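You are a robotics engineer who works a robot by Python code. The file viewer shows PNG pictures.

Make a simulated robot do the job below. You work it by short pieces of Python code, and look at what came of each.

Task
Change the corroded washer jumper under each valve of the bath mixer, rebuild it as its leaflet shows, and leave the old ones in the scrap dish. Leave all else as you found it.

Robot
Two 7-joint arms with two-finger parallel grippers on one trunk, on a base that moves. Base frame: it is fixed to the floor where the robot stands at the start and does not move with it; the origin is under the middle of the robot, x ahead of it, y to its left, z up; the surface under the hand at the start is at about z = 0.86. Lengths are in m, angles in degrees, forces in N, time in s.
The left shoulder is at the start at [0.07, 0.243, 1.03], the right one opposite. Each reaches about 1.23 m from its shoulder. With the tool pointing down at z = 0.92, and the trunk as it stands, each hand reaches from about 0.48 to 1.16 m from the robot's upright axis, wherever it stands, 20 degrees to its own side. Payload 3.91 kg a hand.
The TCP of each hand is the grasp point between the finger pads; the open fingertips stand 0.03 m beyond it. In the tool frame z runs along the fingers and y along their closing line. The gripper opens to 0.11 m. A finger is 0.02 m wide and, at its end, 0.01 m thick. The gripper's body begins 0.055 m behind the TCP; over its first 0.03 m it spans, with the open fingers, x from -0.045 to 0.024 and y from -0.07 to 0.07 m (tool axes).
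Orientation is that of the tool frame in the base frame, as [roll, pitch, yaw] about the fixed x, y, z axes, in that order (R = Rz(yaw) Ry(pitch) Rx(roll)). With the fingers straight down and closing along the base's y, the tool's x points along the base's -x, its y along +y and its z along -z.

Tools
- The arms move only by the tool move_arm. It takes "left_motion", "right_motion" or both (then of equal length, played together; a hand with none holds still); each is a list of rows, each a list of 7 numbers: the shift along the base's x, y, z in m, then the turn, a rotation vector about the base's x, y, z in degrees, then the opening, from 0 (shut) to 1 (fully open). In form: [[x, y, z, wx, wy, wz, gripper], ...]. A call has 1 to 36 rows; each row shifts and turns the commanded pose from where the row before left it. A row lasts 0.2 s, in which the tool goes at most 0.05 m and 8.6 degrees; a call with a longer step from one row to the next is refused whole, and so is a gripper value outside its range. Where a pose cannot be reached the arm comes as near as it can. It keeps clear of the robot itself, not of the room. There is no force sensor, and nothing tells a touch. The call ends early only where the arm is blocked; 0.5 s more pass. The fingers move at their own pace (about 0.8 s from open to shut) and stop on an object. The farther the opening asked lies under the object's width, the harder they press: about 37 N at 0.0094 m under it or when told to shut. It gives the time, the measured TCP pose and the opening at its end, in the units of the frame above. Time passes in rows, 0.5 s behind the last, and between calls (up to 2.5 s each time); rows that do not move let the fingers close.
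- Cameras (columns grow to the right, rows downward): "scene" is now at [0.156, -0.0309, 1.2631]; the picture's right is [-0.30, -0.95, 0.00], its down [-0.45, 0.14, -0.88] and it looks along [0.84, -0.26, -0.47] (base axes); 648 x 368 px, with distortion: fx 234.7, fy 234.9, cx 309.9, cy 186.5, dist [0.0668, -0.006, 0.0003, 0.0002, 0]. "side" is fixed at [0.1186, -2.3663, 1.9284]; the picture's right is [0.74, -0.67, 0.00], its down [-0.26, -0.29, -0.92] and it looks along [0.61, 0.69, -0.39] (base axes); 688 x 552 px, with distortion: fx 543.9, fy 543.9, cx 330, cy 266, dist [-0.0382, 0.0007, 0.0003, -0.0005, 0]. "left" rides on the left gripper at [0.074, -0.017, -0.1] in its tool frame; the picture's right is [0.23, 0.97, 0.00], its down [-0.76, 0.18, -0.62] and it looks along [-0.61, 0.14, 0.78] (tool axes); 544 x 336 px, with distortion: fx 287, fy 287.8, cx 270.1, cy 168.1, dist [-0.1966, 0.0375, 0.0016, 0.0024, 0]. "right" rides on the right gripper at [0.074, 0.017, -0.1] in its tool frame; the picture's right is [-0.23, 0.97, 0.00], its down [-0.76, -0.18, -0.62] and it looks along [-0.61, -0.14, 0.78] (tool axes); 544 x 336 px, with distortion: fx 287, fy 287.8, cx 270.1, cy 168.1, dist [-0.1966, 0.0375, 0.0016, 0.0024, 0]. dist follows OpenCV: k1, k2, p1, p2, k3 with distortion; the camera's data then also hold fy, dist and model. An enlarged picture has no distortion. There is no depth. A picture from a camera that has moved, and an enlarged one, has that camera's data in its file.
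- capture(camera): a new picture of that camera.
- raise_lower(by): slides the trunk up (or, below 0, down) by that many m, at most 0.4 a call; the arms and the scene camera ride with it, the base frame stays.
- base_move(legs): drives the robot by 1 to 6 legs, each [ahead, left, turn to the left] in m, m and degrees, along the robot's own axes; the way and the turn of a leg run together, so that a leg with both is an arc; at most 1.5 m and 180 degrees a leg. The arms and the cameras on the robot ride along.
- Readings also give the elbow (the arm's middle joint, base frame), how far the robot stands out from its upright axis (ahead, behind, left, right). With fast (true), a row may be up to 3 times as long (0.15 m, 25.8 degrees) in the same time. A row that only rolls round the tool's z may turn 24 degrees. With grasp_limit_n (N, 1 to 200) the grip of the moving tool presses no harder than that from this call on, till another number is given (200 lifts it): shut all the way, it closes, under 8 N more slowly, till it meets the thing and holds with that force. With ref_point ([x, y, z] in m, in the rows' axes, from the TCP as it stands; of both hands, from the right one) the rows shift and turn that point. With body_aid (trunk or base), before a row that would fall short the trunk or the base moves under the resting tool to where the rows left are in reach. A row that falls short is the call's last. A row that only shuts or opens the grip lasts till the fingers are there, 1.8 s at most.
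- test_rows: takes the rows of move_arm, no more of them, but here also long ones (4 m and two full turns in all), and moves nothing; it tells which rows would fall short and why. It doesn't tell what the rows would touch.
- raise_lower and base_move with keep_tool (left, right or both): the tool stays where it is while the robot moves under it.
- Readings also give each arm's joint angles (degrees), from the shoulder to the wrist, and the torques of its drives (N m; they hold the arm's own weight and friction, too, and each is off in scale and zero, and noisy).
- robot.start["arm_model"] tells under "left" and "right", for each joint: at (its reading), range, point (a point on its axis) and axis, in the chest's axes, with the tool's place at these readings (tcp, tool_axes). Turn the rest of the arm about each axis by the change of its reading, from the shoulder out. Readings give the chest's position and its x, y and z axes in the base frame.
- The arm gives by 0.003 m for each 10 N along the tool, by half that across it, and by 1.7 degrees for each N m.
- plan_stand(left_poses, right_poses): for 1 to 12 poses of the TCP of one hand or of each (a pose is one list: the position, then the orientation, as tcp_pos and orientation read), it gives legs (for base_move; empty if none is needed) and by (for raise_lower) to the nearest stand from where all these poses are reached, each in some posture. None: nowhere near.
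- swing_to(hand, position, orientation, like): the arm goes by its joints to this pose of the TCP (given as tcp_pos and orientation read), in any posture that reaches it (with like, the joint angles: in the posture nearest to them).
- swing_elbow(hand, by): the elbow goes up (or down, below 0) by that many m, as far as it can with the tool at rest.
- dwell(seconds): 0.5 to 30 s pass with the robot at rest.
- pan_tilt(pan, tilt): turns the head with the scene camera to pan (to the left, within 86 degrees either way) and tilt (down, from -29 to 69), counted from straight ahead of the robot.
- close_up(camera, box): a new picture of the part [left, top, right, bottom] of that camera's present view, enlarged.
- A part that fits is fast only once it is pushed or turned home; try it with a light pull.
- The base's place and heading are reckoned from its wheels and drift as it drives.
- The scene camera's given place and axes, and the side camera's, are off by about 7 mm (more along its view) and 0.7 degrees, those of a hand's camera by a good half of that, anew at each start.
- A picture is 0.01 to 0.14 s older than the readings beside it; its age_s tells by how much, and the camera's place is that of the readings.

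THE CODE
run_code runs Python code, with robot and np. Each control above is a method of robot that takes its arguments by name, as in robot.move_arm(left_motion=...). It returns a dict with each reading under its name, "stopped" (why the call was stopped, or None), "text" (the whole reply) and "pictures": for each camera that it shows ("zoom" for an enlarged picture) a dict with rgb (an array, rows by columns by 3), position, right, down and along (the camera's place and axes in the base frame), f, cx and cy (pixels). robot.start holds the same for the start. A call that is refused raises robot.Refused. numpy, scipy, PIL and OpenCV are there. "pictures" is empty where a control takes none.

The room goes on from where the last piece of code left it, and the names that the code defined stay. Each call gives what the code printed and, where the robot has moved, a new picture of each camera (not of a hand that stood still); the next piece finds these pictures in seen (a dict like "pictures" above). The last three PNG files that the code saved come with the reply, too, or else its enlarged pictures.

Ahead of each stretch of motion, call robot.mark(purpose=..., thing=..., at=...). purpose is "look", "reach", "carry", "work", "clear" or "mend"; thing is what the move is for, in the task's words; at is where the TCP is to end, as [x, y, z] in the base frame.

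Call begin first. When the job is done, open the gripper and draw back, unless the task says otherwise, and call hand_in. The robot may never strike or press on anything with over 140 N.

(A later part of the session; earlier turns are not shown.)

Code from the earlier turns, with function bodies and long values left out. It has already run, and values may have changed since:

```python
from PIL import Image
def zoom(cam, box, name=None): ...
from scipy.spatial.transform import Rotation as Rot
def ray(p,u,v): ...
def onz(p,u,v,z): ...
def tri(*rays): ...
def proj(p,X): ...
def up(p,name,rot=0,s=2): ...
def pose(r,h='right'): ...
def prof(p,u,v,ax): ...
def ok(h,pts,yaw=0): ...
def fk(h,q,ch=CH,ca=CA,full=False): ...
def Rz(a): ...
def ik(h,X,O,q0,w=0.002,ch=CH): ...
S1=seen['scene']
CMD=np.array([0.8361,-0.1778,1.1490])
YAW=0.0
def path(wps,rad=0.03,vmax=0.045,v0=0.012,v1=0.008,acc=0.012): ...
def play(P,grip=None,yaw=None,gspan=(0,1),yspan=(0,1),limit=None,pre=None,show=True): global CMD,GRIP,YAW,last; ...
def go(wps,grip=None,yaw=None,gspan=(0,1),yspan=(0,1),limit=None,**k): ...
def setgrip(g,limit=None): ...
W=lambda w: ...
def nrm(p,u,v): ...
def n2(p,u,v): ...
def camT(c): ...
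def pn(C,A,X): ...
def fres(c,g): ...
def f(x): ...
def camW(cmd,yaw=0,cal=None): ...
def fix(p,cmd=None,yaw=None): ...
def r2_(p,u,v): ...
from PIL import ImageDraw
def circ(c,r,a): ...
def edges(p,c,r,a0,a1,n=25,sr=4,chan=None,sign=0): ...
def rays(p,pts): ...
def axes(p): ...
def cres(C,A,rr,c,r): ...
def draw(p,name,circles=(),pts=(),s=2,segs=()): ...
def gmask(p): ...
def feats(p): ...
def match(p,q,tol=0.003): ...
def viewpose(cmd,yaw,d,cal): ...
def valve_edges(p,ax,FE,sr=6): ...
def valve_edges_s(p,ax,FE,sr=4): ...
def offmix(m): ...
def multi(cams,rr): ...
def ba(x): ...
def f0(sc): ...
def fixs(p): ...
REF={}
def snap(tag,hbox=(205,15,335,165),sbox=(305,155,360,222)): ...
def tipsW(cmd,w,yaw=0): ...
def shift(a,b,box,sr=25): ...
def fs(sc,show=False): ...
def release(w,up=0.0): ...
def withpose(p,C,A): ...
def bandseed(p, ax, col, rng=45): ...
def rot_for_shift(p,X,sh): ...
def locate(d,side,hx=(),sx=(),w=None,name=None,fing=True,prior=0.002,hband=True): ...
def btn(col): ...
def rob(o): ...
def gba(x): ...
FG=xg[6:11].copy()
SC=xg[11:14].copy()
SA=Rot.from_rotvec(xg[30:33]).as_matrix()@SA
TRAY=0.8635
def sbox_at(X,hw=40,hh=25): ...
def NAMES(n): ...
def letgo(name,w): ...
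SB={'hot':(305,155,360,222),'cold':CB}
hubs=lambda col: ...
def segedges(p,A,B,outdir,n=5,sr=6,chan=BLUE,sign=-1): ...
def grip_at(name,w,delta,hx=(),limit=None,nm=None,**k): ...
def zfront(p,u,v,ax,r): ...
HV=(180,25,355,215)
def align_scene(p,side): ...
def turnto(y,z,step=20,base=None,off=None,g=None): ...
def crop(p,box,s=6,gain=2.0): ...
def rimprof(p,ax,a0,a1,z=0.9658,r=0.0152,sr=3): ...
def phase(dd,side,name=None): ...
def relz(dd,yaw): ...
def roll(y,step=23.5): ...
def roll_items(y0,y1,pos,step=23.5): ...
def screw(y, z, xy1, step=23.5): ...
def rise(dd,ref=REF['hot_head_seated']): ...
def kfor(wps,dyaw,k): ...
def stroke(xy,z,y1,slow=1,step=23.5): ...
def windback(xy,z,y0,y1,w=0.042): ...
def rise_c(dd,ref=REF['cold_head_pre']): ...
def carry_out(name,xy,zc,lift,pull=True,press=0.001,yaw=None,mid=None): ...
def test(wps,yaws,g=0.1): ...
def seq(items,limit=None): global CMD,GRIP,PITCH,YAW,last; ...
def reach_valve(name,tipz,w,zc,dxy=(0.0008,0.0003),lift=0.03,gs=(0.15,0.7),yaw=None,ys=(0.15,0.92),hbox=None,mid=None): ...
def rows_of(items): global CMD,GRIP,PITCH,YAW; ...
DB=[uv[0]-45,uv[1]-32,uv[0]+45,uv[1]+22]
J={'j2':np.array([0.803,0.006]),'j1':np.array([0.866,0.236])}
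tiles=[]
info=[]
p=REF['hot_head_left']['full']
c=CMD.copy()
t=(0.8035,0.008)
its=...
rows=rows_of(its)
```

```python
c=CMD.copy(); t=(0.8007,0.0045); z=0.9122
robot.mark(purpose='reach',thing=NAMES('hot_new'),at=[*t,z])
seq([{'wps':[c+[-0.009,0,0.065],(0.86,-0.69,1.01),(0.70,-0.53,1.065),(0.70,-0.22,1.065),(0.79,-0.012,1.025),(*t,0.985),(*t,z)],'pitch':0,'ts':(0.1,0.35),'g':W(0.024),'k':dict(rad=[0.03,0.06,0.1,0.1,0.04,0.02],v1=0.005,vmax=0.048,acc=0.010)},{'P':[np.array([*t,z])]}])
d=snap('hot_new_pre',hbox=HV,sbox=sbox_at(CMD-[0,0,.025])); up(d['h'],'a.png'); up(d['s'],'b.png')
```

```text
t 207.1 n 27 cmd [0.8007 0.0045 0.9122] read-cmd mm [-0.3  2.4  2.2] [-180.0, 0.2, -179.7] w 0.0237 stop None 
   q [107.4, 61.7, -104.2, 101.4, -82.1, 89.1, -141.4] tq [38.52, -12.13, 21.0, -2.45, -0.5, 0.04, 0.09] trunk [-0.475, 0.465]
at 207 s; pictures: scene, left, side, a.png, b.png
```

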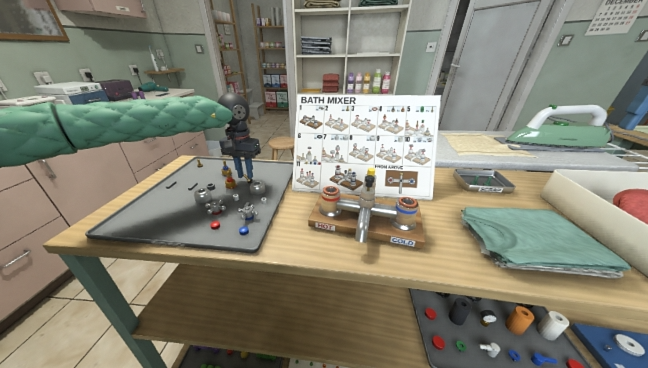

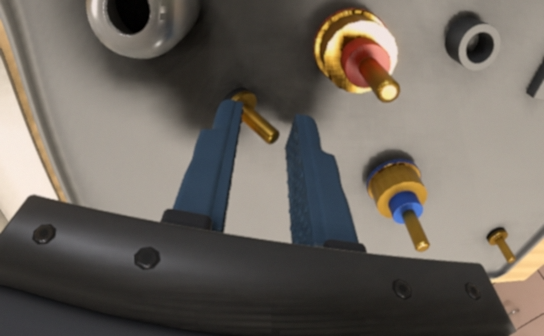

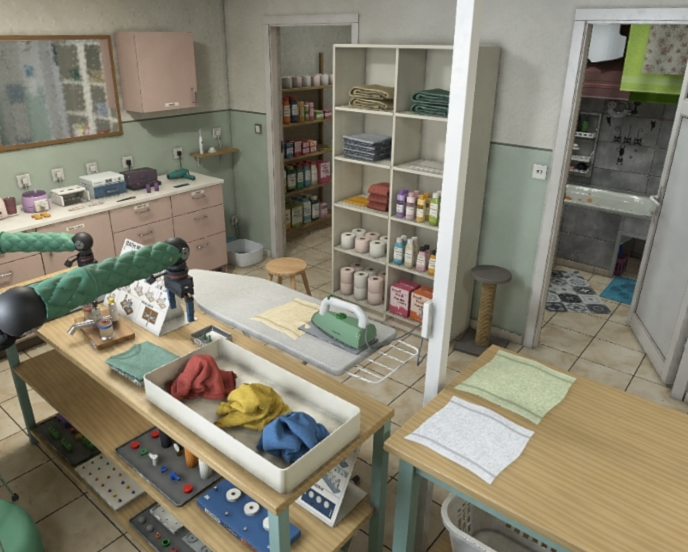

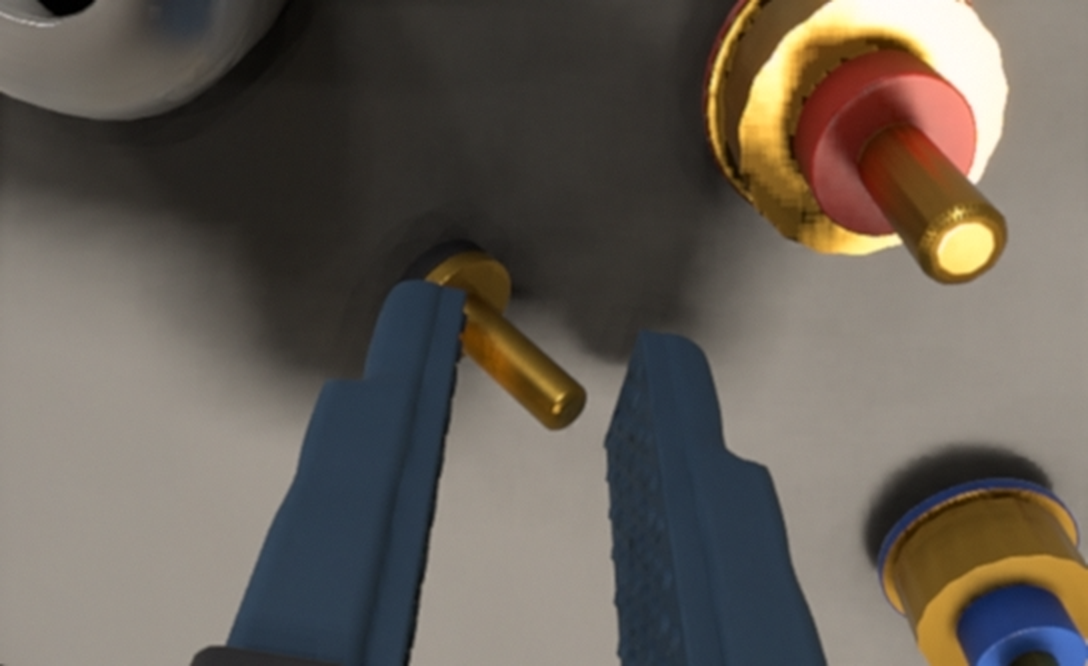

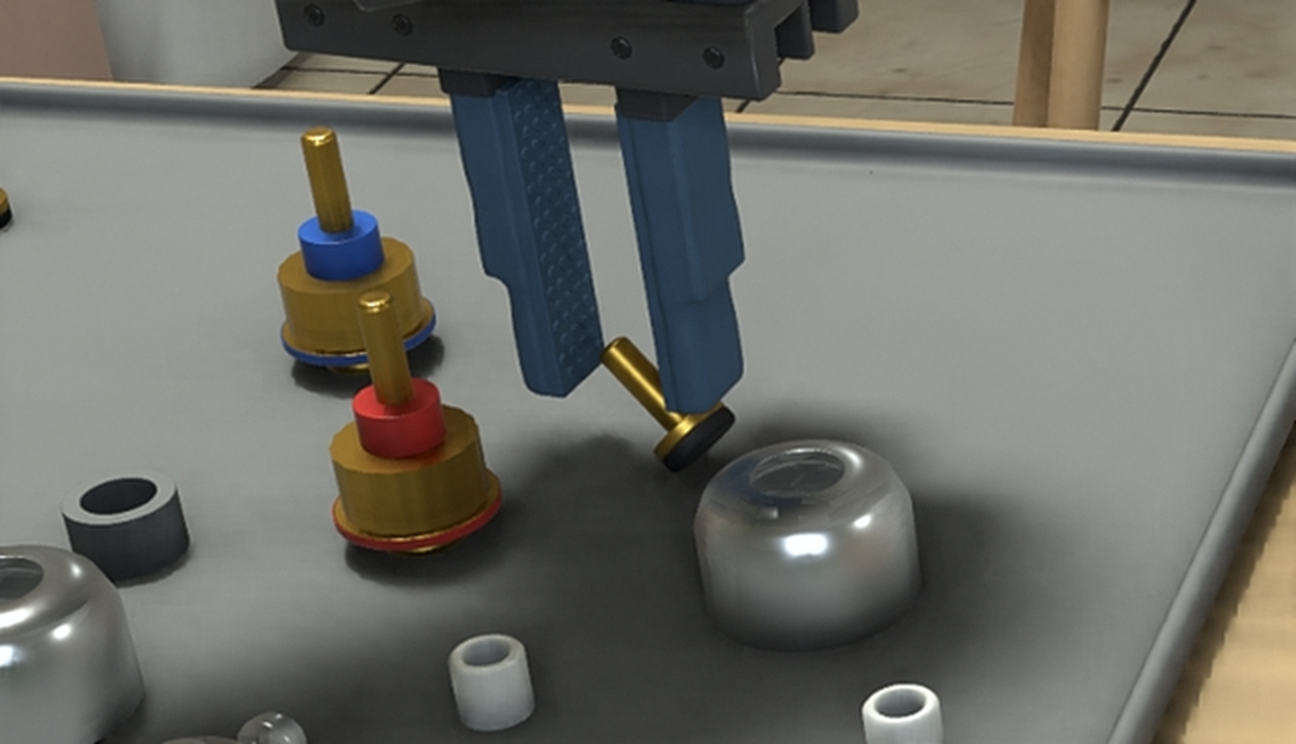

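```python
uv=proj(fixs(S1),[0.8007,0.0,0.88]); print(uv)
zs=zoom('scene',[uv[0]-16,uv[1]-12,uv[0]+16,uv[1]+8]); up(zs,'a.png')
zh=zoom('left',[210,75,320,160]); up(zh,'b.png')
old=robot.start['pictures']['scene']
print([k for k in REF if k.endswith('_left')])
up(REF['hot_head_left']['s'],'c.png')
```

```text
[247.7437 178.5953]
['hot_button_left', 'cold_button_left', 'hot_handle_left', 'cold_handle_left', 'hot_sleeve_left', 'cold_sleeve_left', 'hot_shroud_left', 'cold_shroud_left', 'hot_head_left', 'cold_head_left']
at 207 s; pictures: a.png, b.png, c.png
```

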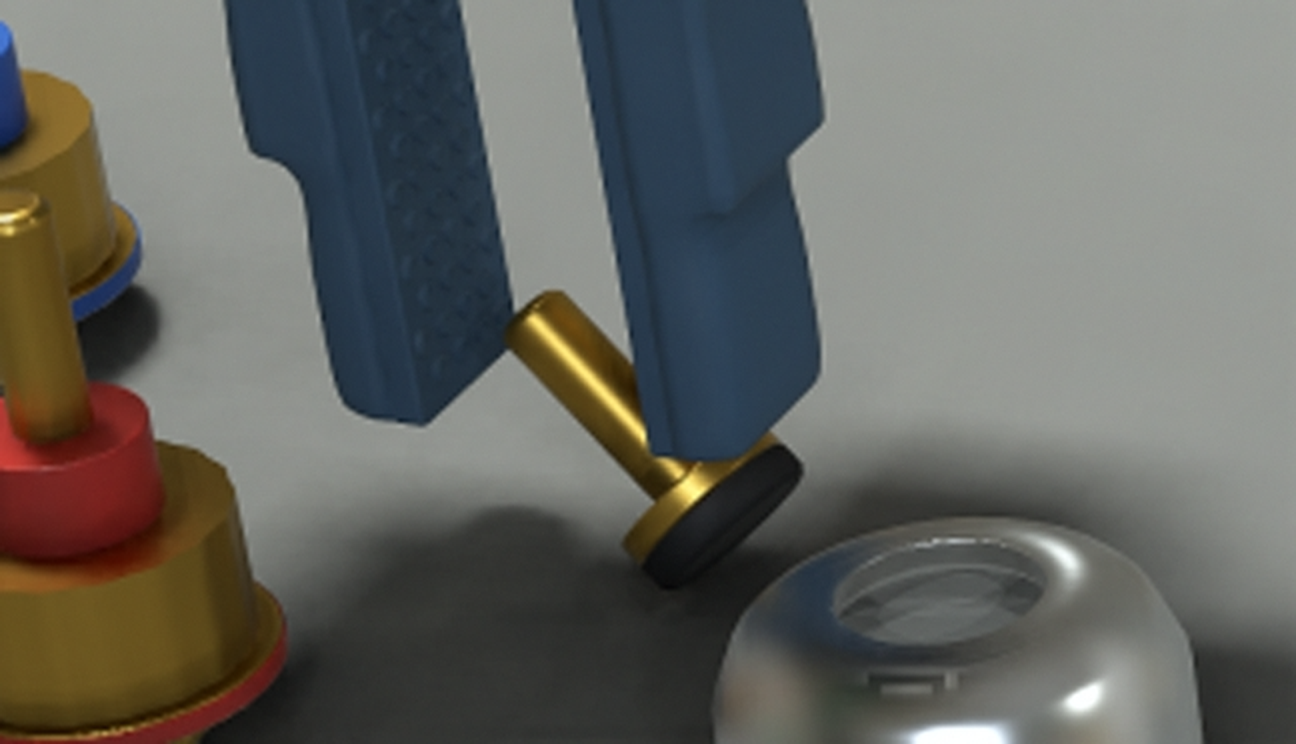

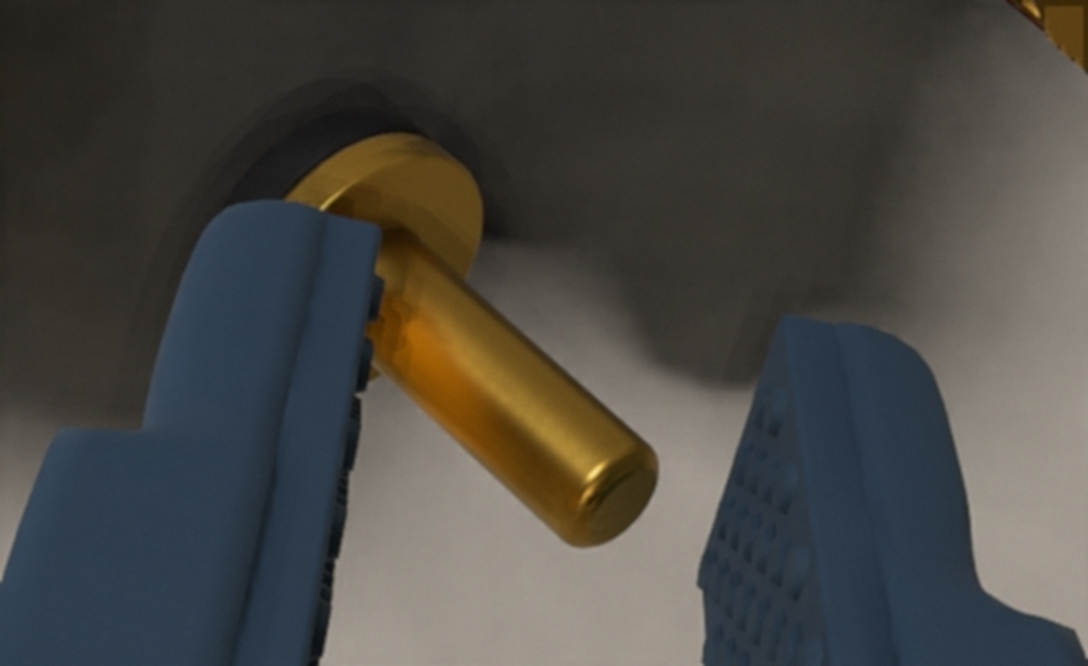

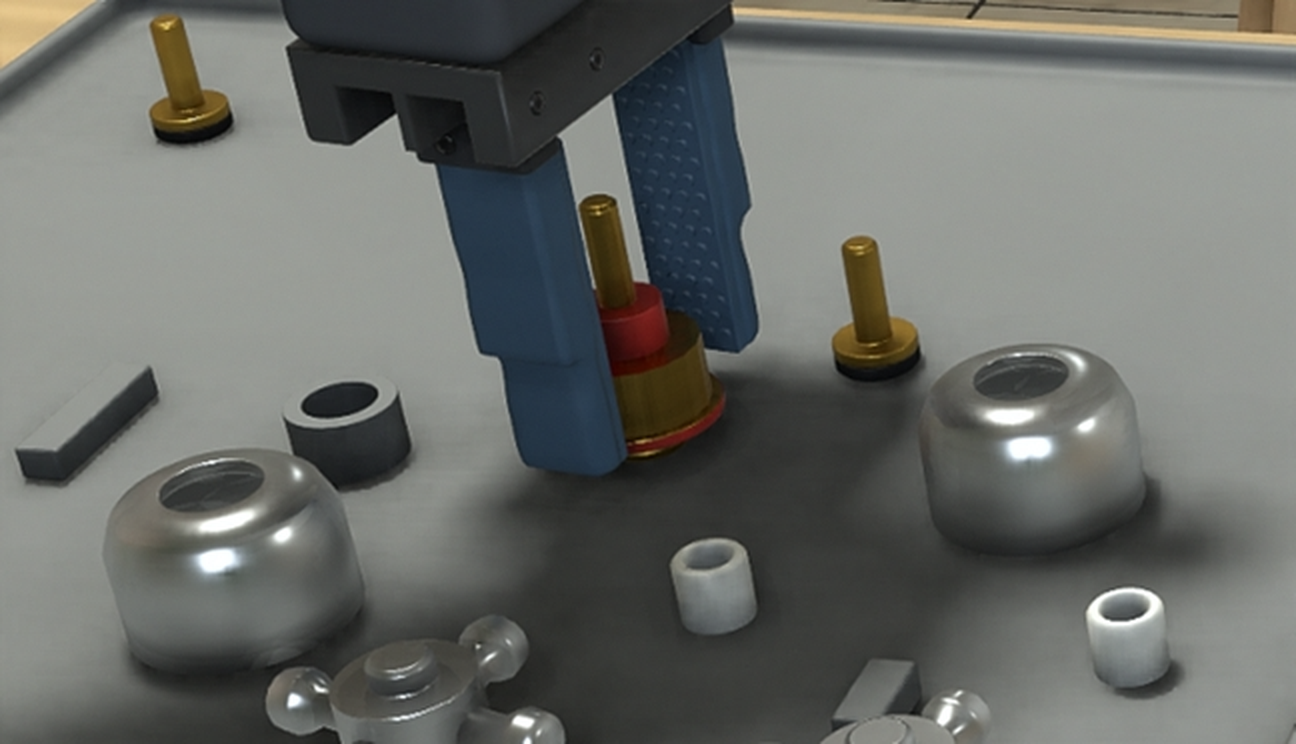

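```python
Zs=fixs(zs); Zh=fix(zh); h2=lambda u,v:((u-.5)/2,(v-.5)/2)
tip=CMD-[0,0,.03]; w=0.0237
# align the scene picture on the fingertips (near inner corners)
corn=np.array([tip+[-FG[0],w/2+FG[1],0],tip+[-FG[0],-w/2-FG[1],0]]); obs=np.array([h2(425,426),h2(650,455)])
print(proj(Zs,corn),obs); sh=(obs-proj(Zs,corn)).mean(0); print('shift px',sh)
Zs2=withpose(Zs,SC,Rot.from_rotvec(rot_for_shift(Zs,tip,sh)).as_matrix()@SA); print(proj(Zs2,corn))
top,e=tri(ray(Zs2,*h2(535,315)),ray(Zh,*h2(622,497))); print('top rel tip',(top-tip)*1e3,e)
disc,e=tri(ray(Zs2,*h2(693,485)),ray(Zh,*h2(372,250))); print('disc rel tip',(disc-tip)*1e3,e)
a=(top-disc); print(np.linalg.norm(a),a/np.linalg.norm(a),np.degrees(np.arccos(a[2]/np.linalg.norm(a))))
print('lowest point', onz(Zs2,*h2(668,588),TRAY+0.0)-tip, onz(Zs2,*h2(668,588),TRAY-0.002)-tip)
# where it stood before, against the cold shroud
S0=fixs(REF['hot_head_left']['s']); S_=fixs(d['s'])
for nm,(a0,a1,z) in {'shroud hole':((1020,377),(797,472),0.8935),'sleeve':((709,553),(489,651),0.878),'head':((598,203),(375,301),0.9215)}.items():
    print(nm,onz(S0,*h2(*a0),z),onz(S_,*h2(*a1),z))
print('j2 before',onz(S0,*h2(859,244),0.8945),onz(S0,*h2(875,338),0.871),'j1',onz(S0,*h2(165,21),0.8945),onz(S0,*h2(190,108),0.871))
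print('now top',onz(S_,*h2(614,348),top[2]),'low',onz(S_,*h2(676,471),TRAY))
H=fix(d['full']['rgb'] is not None and d['full'])
print('head spindle by hand cam',onz(d['h'],*h2(968,248),0.9215),'j1 top',onz(d['full'],511,259,0.8945), onz(d['full'],497,236,0.871))
```

```text
[[223.5692 220.3607]
 [333.6715 235.7793]] [[212.25 212.75]
 [324.75 227.25]]
shift px [-10.1204  -8.07  ]
[[213.3382 212.2613]
 [323.5975 227.7487]]
top rel tip [0.3871 4.5471 8.617 ] [9.671729674758965e-05, 9.671729674739941e-05]
disc rel tip [ -4.2168 -13.2167  -6.4081] [0.0005178439598267353, 0.0005178439598265965]
0.023717150041727166 [0.1941 0.749  0.6335] 50.690054344579664
lowest point [-0.0044 -0.009  -0.0187] [-0.0013 -0.007  -0.0207]
shroud hole [ 0.7633 -0.0541  0.8935] [ 0.7588 -0.0568  0.8935]
sleeve [ 0.705  -0.0124  0.878 ] [ 0.7002 -0.0163  0.878 ]
head [0.7642 0.0428 0.9215] [0.7582 0.0386 0.9215]
j2 before [0.808  0.0094 0.8945] [0.8068 0.0086 0.871 ] j1 [0.8746 0.2492 0.8945] [0.8725 0.2467 0.871 ]
now top [0.8039 0.013  0.8908] low [ 0.7992 -0.0009  0.8635]
head spindle by hand cam [0.7567 0.0344 0.9215] j1 top [0.8635 0.2301 0.8945] [0.862  0.2275 0.871 ]
at 207 s; pictures: none, as the robot has not moved
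```

```python
c=CMD.copy()
off=[(0,-0.001,0.0012),(-0.0005,-0.003,0.0026),(-0.001,-0.0055,0.003),(-0.002,-0.008,0.003),(-0.003,-0.0105,0.002),(-0.0036,-0.013,0.001),(-0.004,-0.015,0.0)]
robot.mark(purpose='mend',thing=NAMES('hot_new'),at=list(c+off[-1]))
seq([{'P':[c+o for o in off]}])
d=snap('hot_new_pre2',hbox=HV,sbox=sbox_at(CMD-[0,0,.025])); up(d['h'],'a.png'); up(d['s'],'b.png')
```

```text
t 209.0 n 7 cmd [ 0.7967 -0.0105  0.9122] read-cmd mm [-0.6 -0.   1.5] [-180.0, 0.2, -179.7] w 0.0237 stop None 
   q [107.2, 61.1, -103.8, 102.6, -82.1, 89.0, -139.5] tq [40.25, -11.26, 21.17, -3.16, -0.41, 0.04, 0.08] trunk [-0.475, 0.465]
at 209 s; pictures: scene, left, side, a.png, b.png
```

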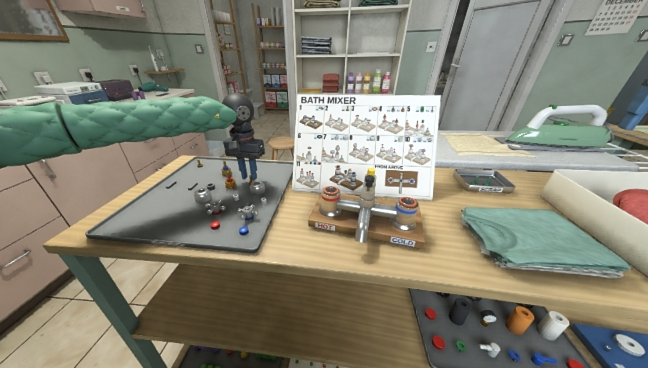

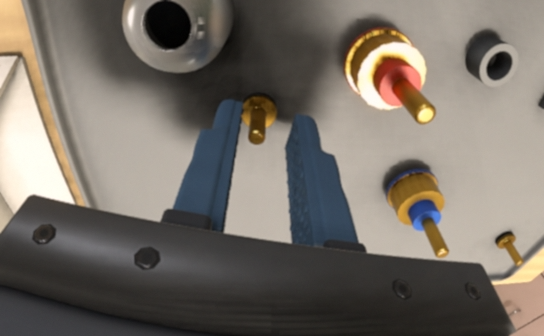

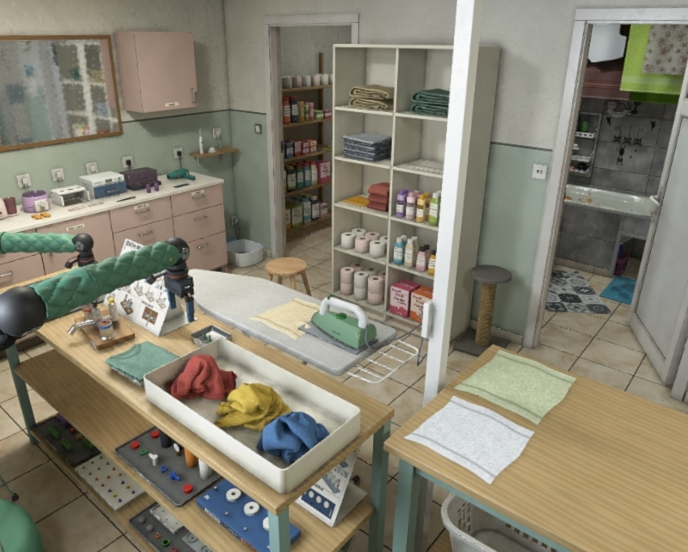

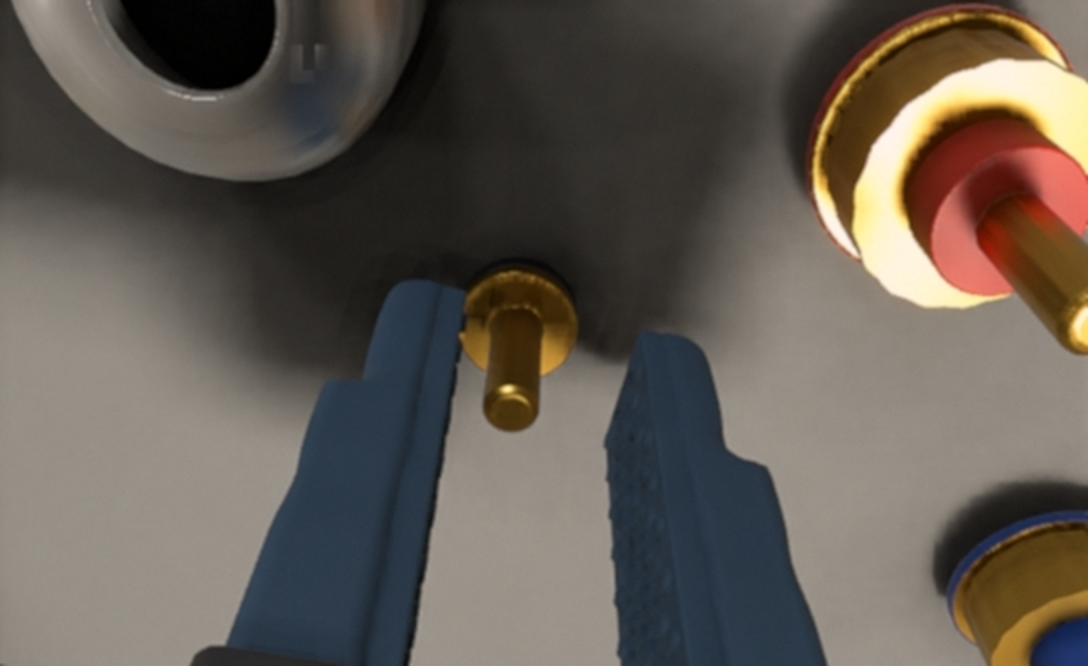

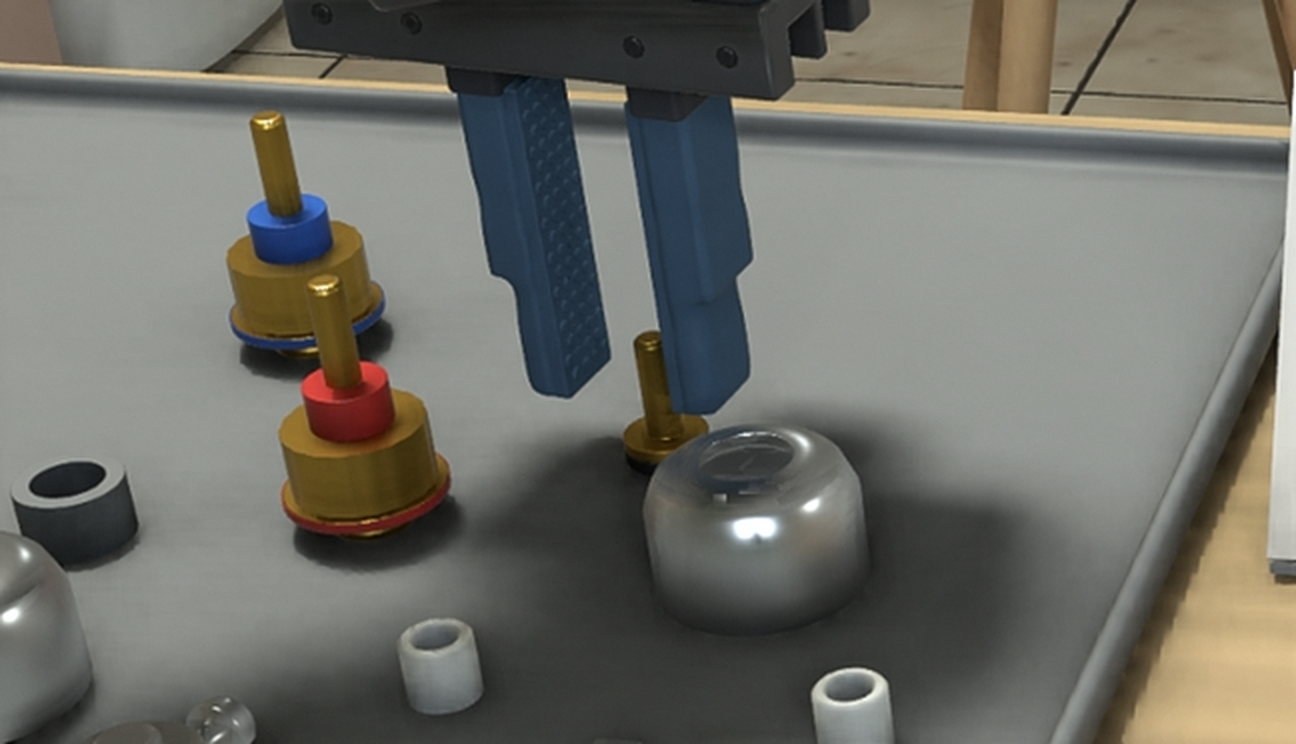

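```python
def align_fingers(Z,obs,w,yaw=0):
    tip=CMD-[0,0,.03]; corn=np.array([tip+Rz(yaw)@np.array([-FG[0],s*(w/2+FG[1]),0]) for s in (1,-1)]); Z=fixs(Z)
    sh=(np.array(obs)-proj(Z,corn)).mean(0)
    return withpose(Z,SC,Rot.from_rotvec(rot_for_shift(Z,tip,sh)).as_matrix()@SA)
tip=CMD-[0,0,.03]
Z=align_fingers(d['s'],[h2(566,397),h2(673,411)],0.0237)
top,e=tri(ray(Z,*h2(648,338)),ray(d['h'],*h2(511,408))); print('top rel tip',(top-tip)*1e3,e)
for z in (0.009,0.010,0.011,0.012): print(z,(onz(d['h'],*h2(511,408),tip[2]+z)-tip)*1e3,(onz(d['h'],*h2(518,323),tip[2]+z-0.0235)-tip)*1e3)
print('disc dia',np.linalg.norm(onz(d['h'],*h2(460,323),tip[2]-0.0125)-onz(d['h'],*h2(577,323),tip[2]-0.0125)),'stem',np.linalg.norm(onz(d['h'],*h2(484,405),tip[2]+0.010)-onz(d['h'],*h2(538,405),tip[2]+0.010)))
o=REF['cold_old_pre']; print('old: disc dia',np.linalg.norm(onz(o['H'],*h2(476,330),0.9415)-onz(o['H'],*h2(596,330),0.9415)),'stem',np.linalg.norm(onz(o['H'],*h2(504,405),0.964)-onz(o['H'],*h2(561,405),0.964)))
print('j1',onz(d['full'],519.5,262,0.8945), onz(d['full'],506,240,0.871))
```

```text
top rel tip [-0.274  -3.9783 12.33  ] [2.3601274928907856e-05, 2.360127492899422e-05]
0.009 [ 1.8812 -3.6682  9.    ] [  1.061   -3.5827 -14.5   ]
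0.01 [ 1.2401 -3.7659 10.    ] [  0.5379  -3.664  -13.5   ]
0.011 [ 0.599  -3.8636 11.    ] [  0.0147  -3.7453 -12.5   ]
0.012 [-0.0421 -3.9614 12.    ] [ -0.5084  -3.8266 -11.5   ]
disc dia 0.018282455698342037 stem 0.007460118504392961
old: disc dia 0.01852152389800028 stem 0.007709792607479733
j1 [0.8628 0.2312 0.8945] [0.8616 0.2295 0.871 ]
at 209 s; pictures: none, as the robot has not moved
```

```python
q=CMD+[0,-0.0039,0]
robot.mark(purpose='reach',thing=NAMES('hot_new'),at=list(q))
seq([{'P':[q],'g':W(0.020)},{'P':[q],'g':W(0.016)},{'g':0}])
d=snap('hot_new_grip',hbox=HV,sbox=sbox_at(CMD-[0,0,.025])); up(d['h'],'a.png'); up(d['s'],'b.png')
```

```text
t 210.0 n 3 cmd [ 0.7967 -0.0144  0.9122] read-cmd mm [-1.   1.   1.3] [-179.9, 0.0, -179.8] w 0.0065 stop None 
   q [107.1, 60.8, -103.7, 102.6, -81.9, 89.1, -139.2] tq [37.44, -11.29, 19.97, -3.57, -0.42, 0.31, 0.11] trunk [-0.475, 0.465]
at 210 s; pictures: scene, left, side, a.png, b.png
```

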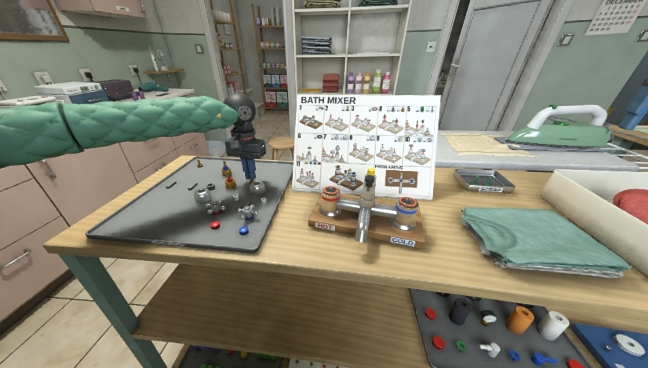

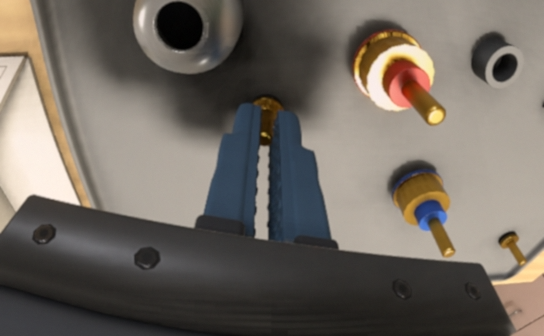

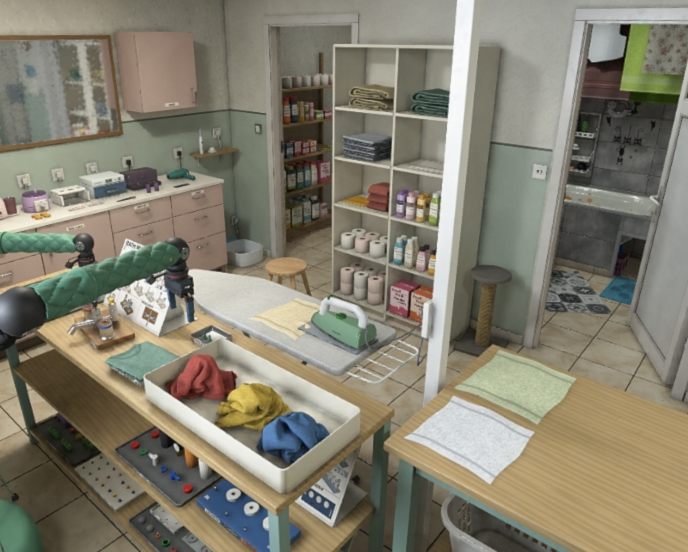

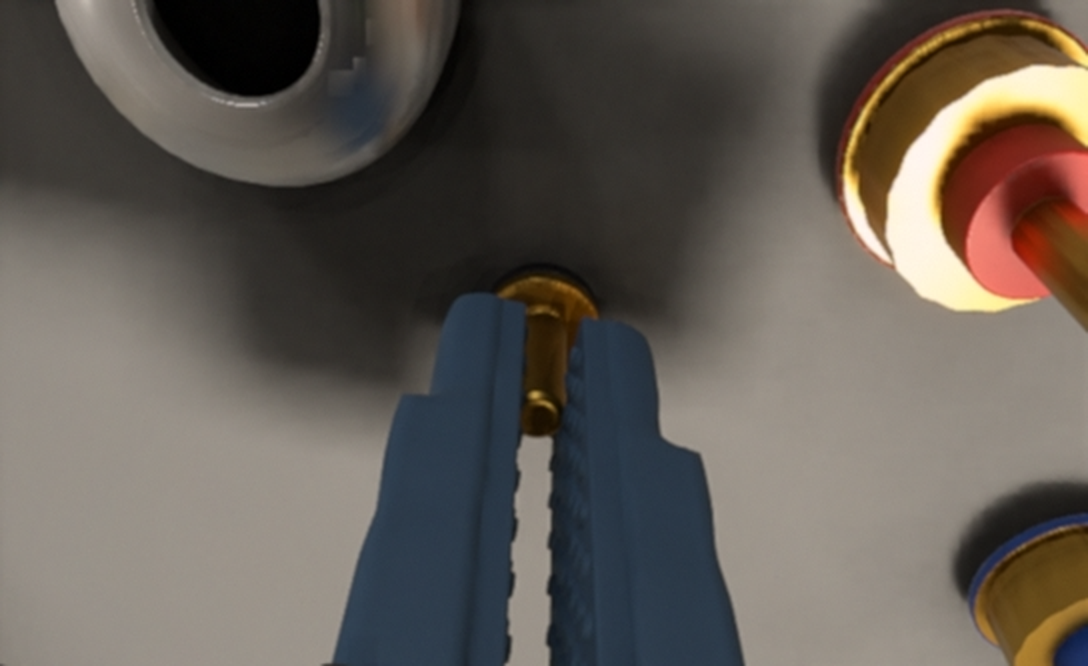

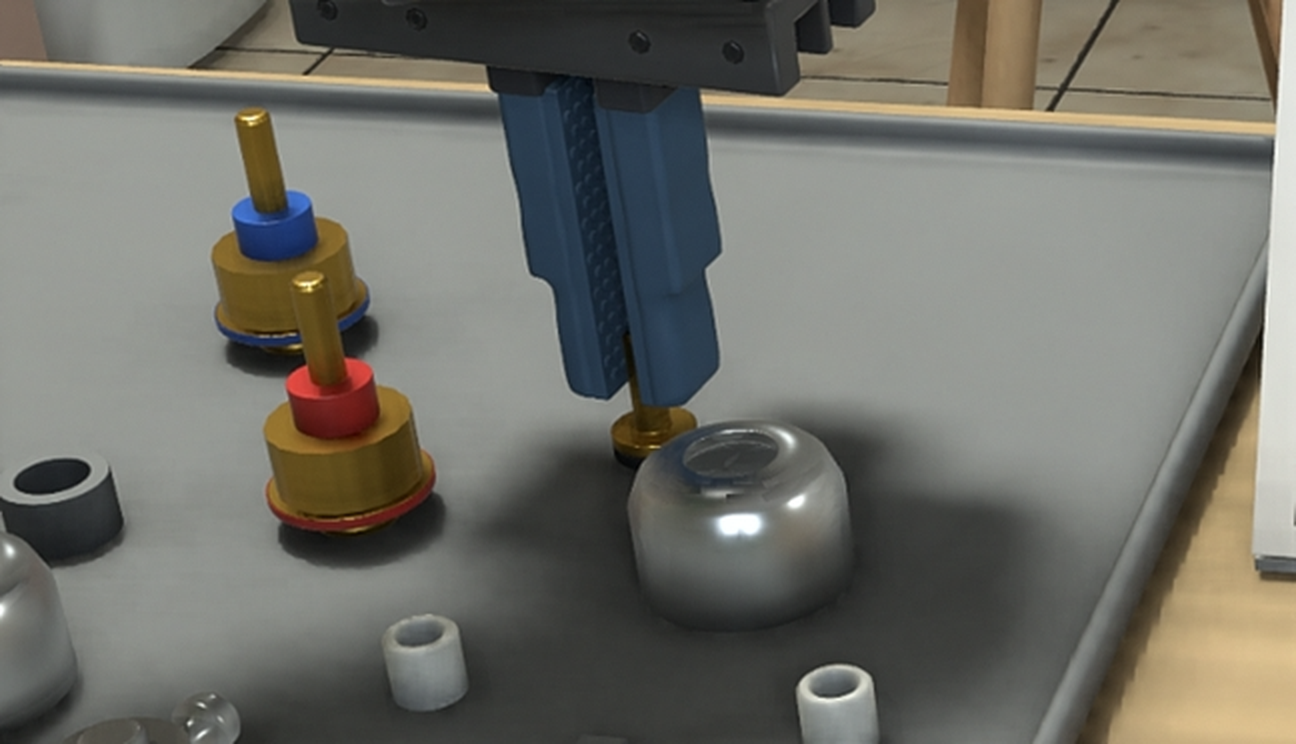

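```python
z1=zoom('scene',[295,100,385,150]); up(z1,'a.png')
z2=zoom('scene',[355,100,445,150]); up(z2,'b.png')
z3=zoom('scene',[293,132,440,196]); up(z3,'c.png')
```

```text
at 210 s; pictures: a.png, b.png, c.png
```

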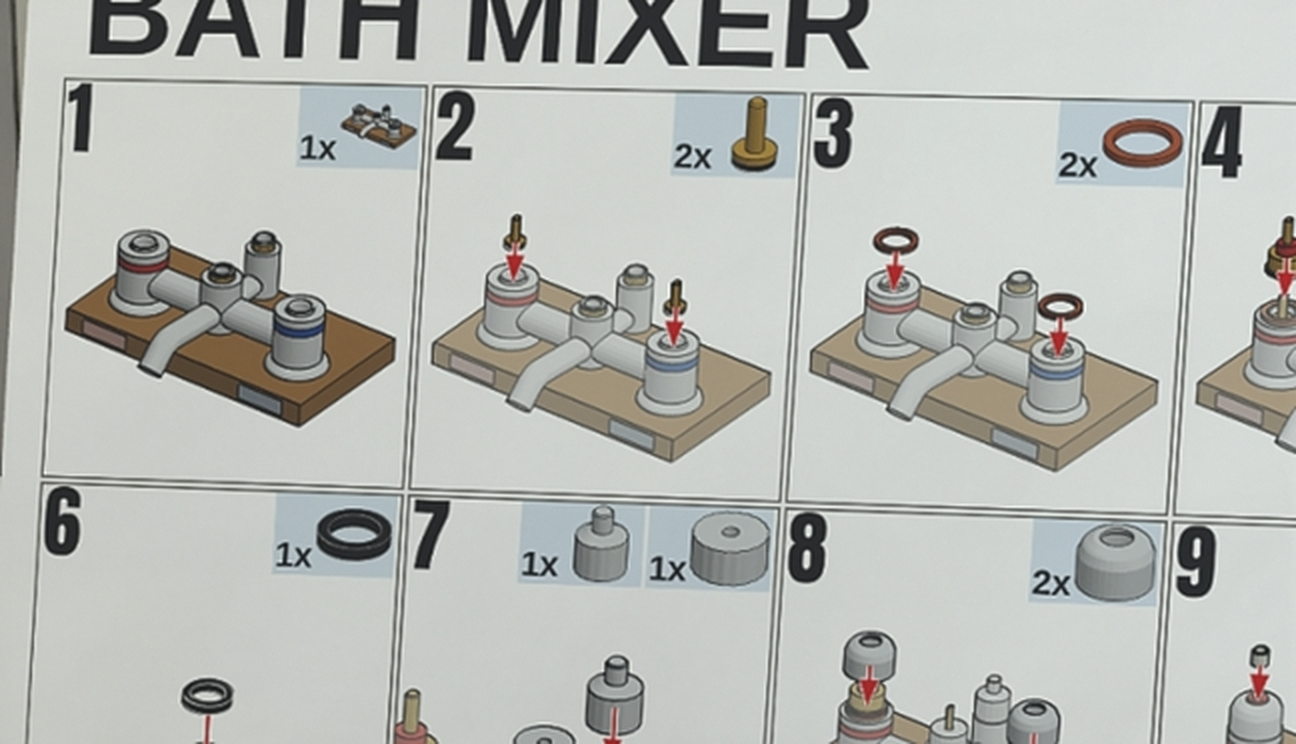

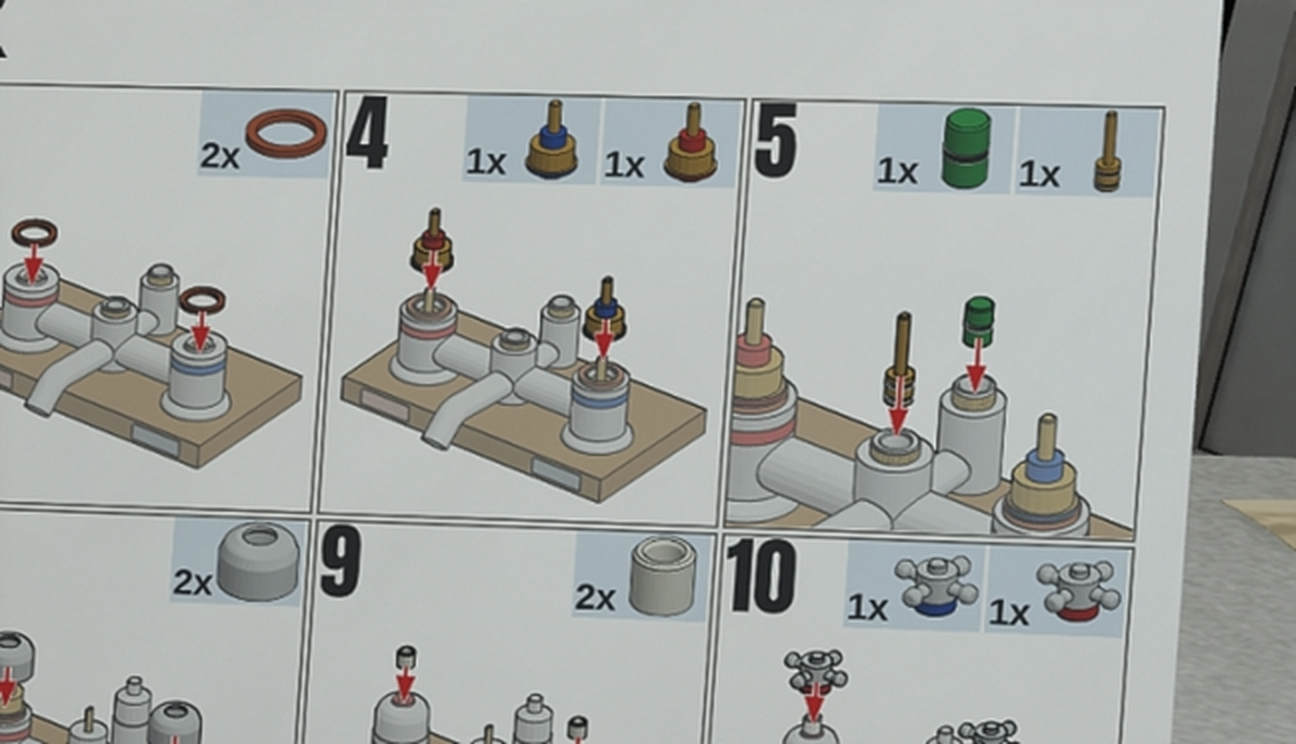

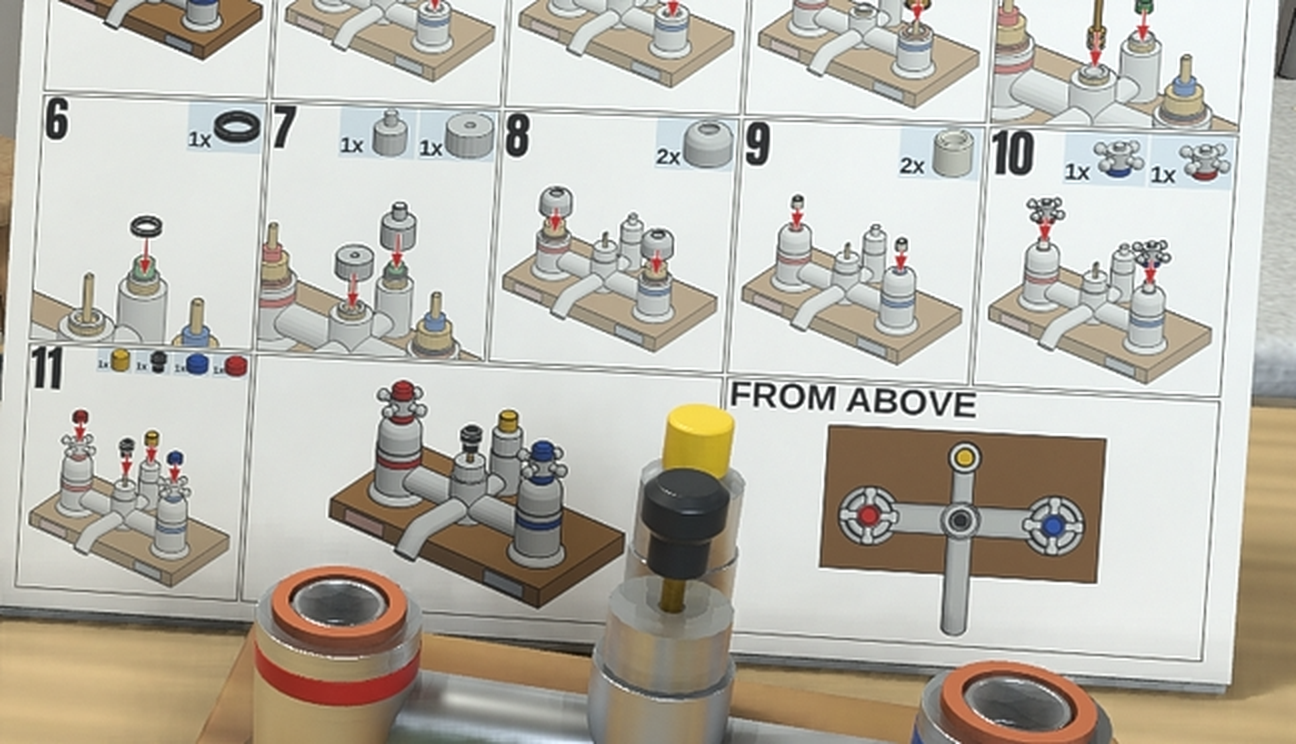

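```python
CXY={'hot':np.array([0.6915,-0.3010]),'cold':np.array([0.6875,-0.4822])}
def carry_in(name,zc,zh,zend,xy=None,yaw=None,lift=0.03,mid=None,ys=(0.12,0.9),vmax=0.045,fing=True,nm=('a.png','b.png')):
    side=name.split('_')[0]; xy=CXY[side] if xy is None else np.array(xy); c=CMD.copy(); yaw=YAW if yaw is None else yaw
    robot.mark(purpose='carry',thing=NAMES(name),at=[*xy,zend])
    mid=np.array([xy[0]+0.3*(c[0]-xy[0]),xy[1]+0.55*(c[1]-xy[1]),zc]) if mid is None else np.array([*mid,zc])
    wps=[(c[0],c[1],max(c[2]+lift+0.04,min(zc,c[2]+0.1))),mid,(*xy,zc),(*xy,zh)]
    k=kfor(wps,(yaw-YAW)/(ys[1]-ys[0]),dict(rad=[0.04,0.07,max(min(0.03,zc-zh-0.006),0.005)],v0=0.008,v1=0.004,acc=0.009,vmax=vmax))
    seq([{'wps':wps,'yaw':yaw,'ys':ys,'k':k}])
    d=snap(name+'_hover',hbox=HV,sbox=SB[side]); return d
d=carry_in('hot_new',1.03,1.003,0.9815); locate(d,'hot',name=('a.png','b.png'))
```

```text
t 213.9 n 14 cmd [ 0.6915 -0.301   1.003 ] read-cmd mm [-1.   0.   3.2] [-180.0, 0.0, -179.8] w 0.0065 stop None 
   q [113.6, 42.2, -98.7, 115.8, -71.7, 88.9, -107.9] tq [42.39, -7.07, 19.12, -5.32, -0.49, 0.12, 0.03] trunk [-0.475, 0.465]
tip-axis mm [0.14 0.76] tip z 0.9741 dev mm [-0.13 -0.46  1.1 ] rot [-0.02  0.02  0.01] rms 0.39 nf [5, 5]
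at 214 s; pictures: scene, left, side, a.png, b.png
```

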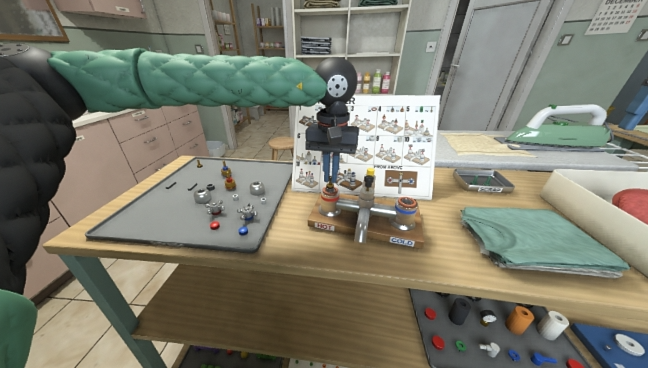

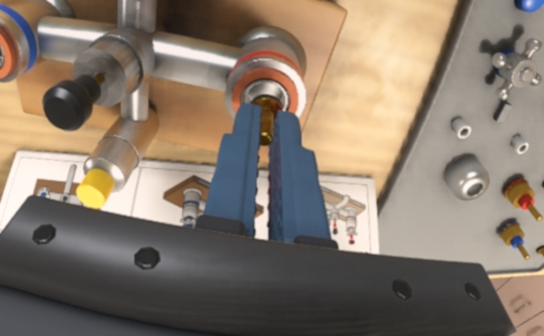

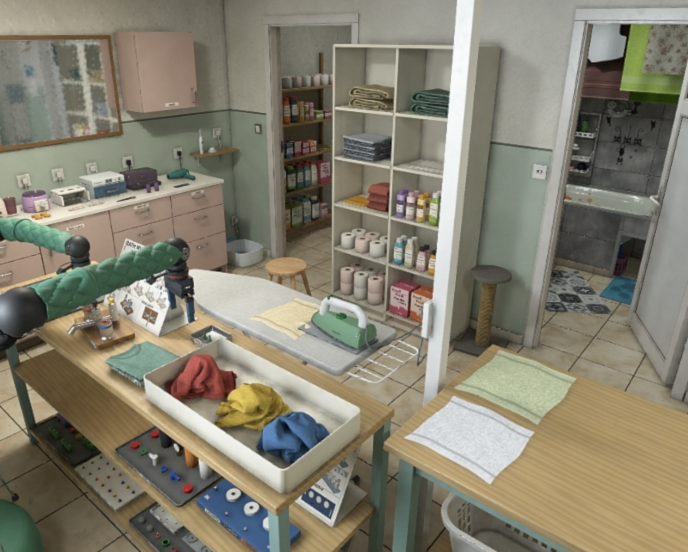

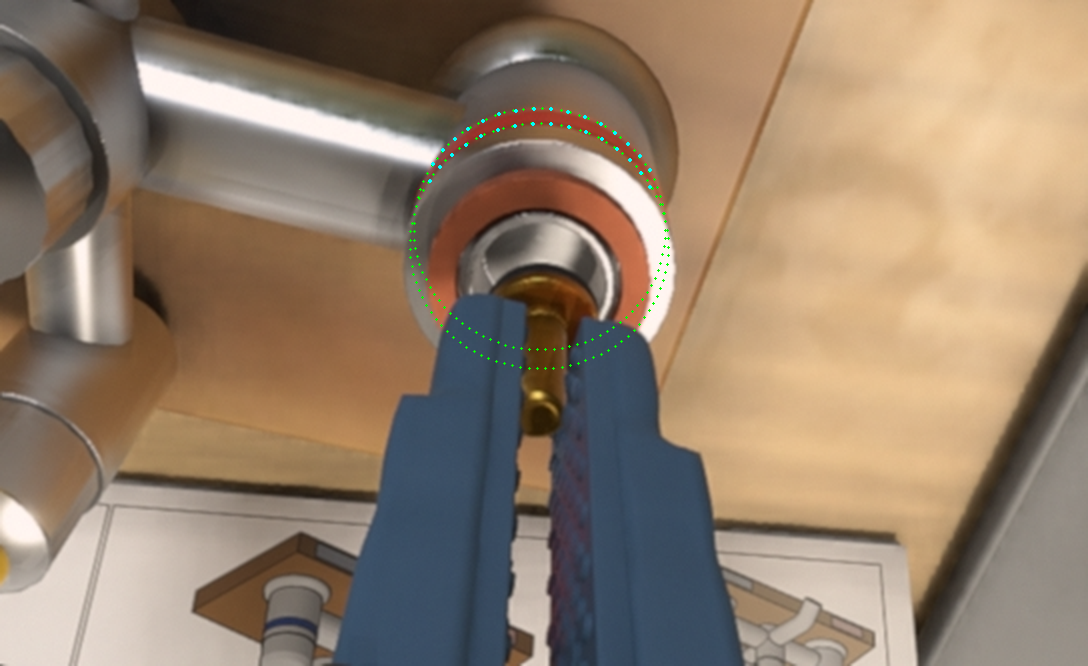

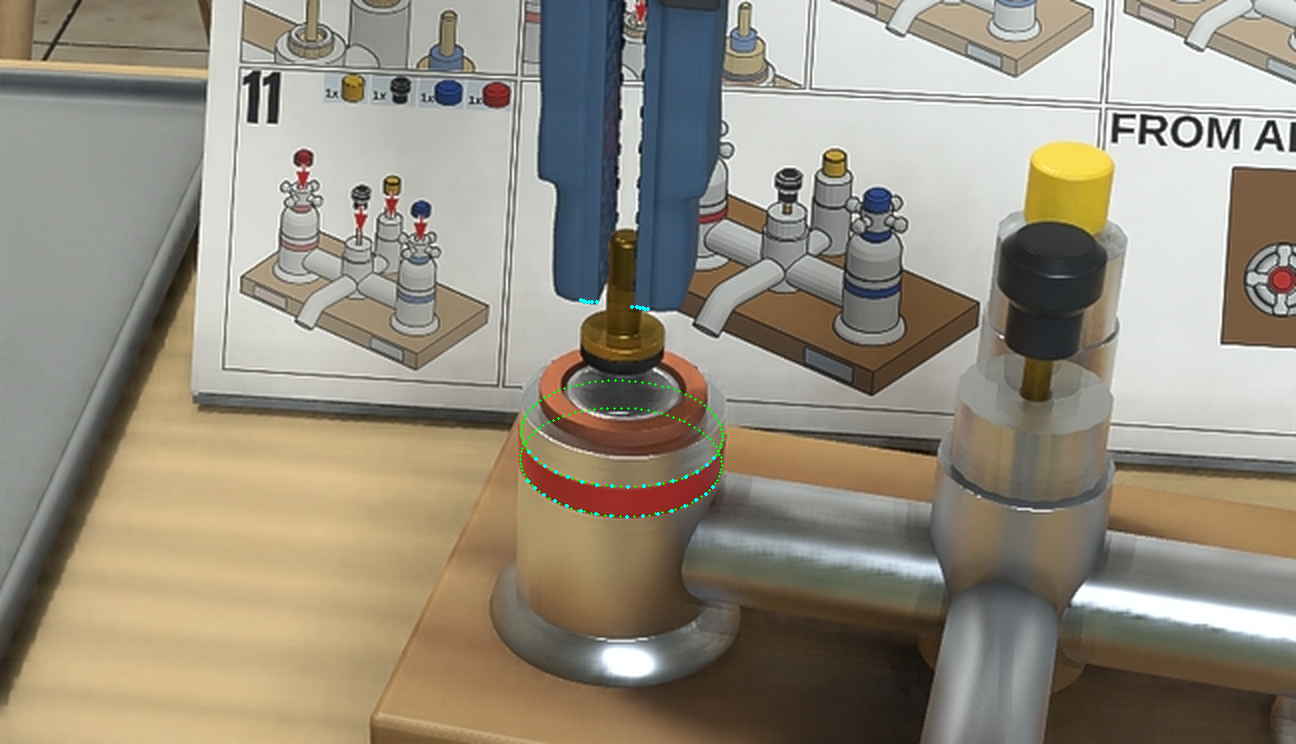

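```python
xy=CMD[:2]+[-0.0001,-0.0006]
seq([{'P':[np.r_[xy,z] for z in (0.9995,0.994,0.988,0.9835,0.981,0.9797)]}])
d=snap('hot_new_in',hbox=HV,sbox=SB['hot']); locate(d,'hot',name=('a.png','b.png'))
```

```text
t 215.2 n 6 cmd [ 0.6914 -0.3016  0.9797] read-cmd mm [0.2 2.3 3.5] [-180.0, 0.3, -179.7] w 0.0065 stop None 
   q [112.0, 42.5, -99.2, 116.7, -73.5, 87.7, -107.4] tq [38.43, -6.37, 15.66, -4.69, -0.56, 0.25, -0.03] trunk [-0.475, 0.465]
tip-axis mm [-0.36  1.42] tip z 0.9529 dev mm [-0.52  0.8   3.16] rot [-0.06  0.03  0.02] rms 0.44 nf [5, 5]
at 215 s; pictures: scene, left, side, a.png, b.png
```

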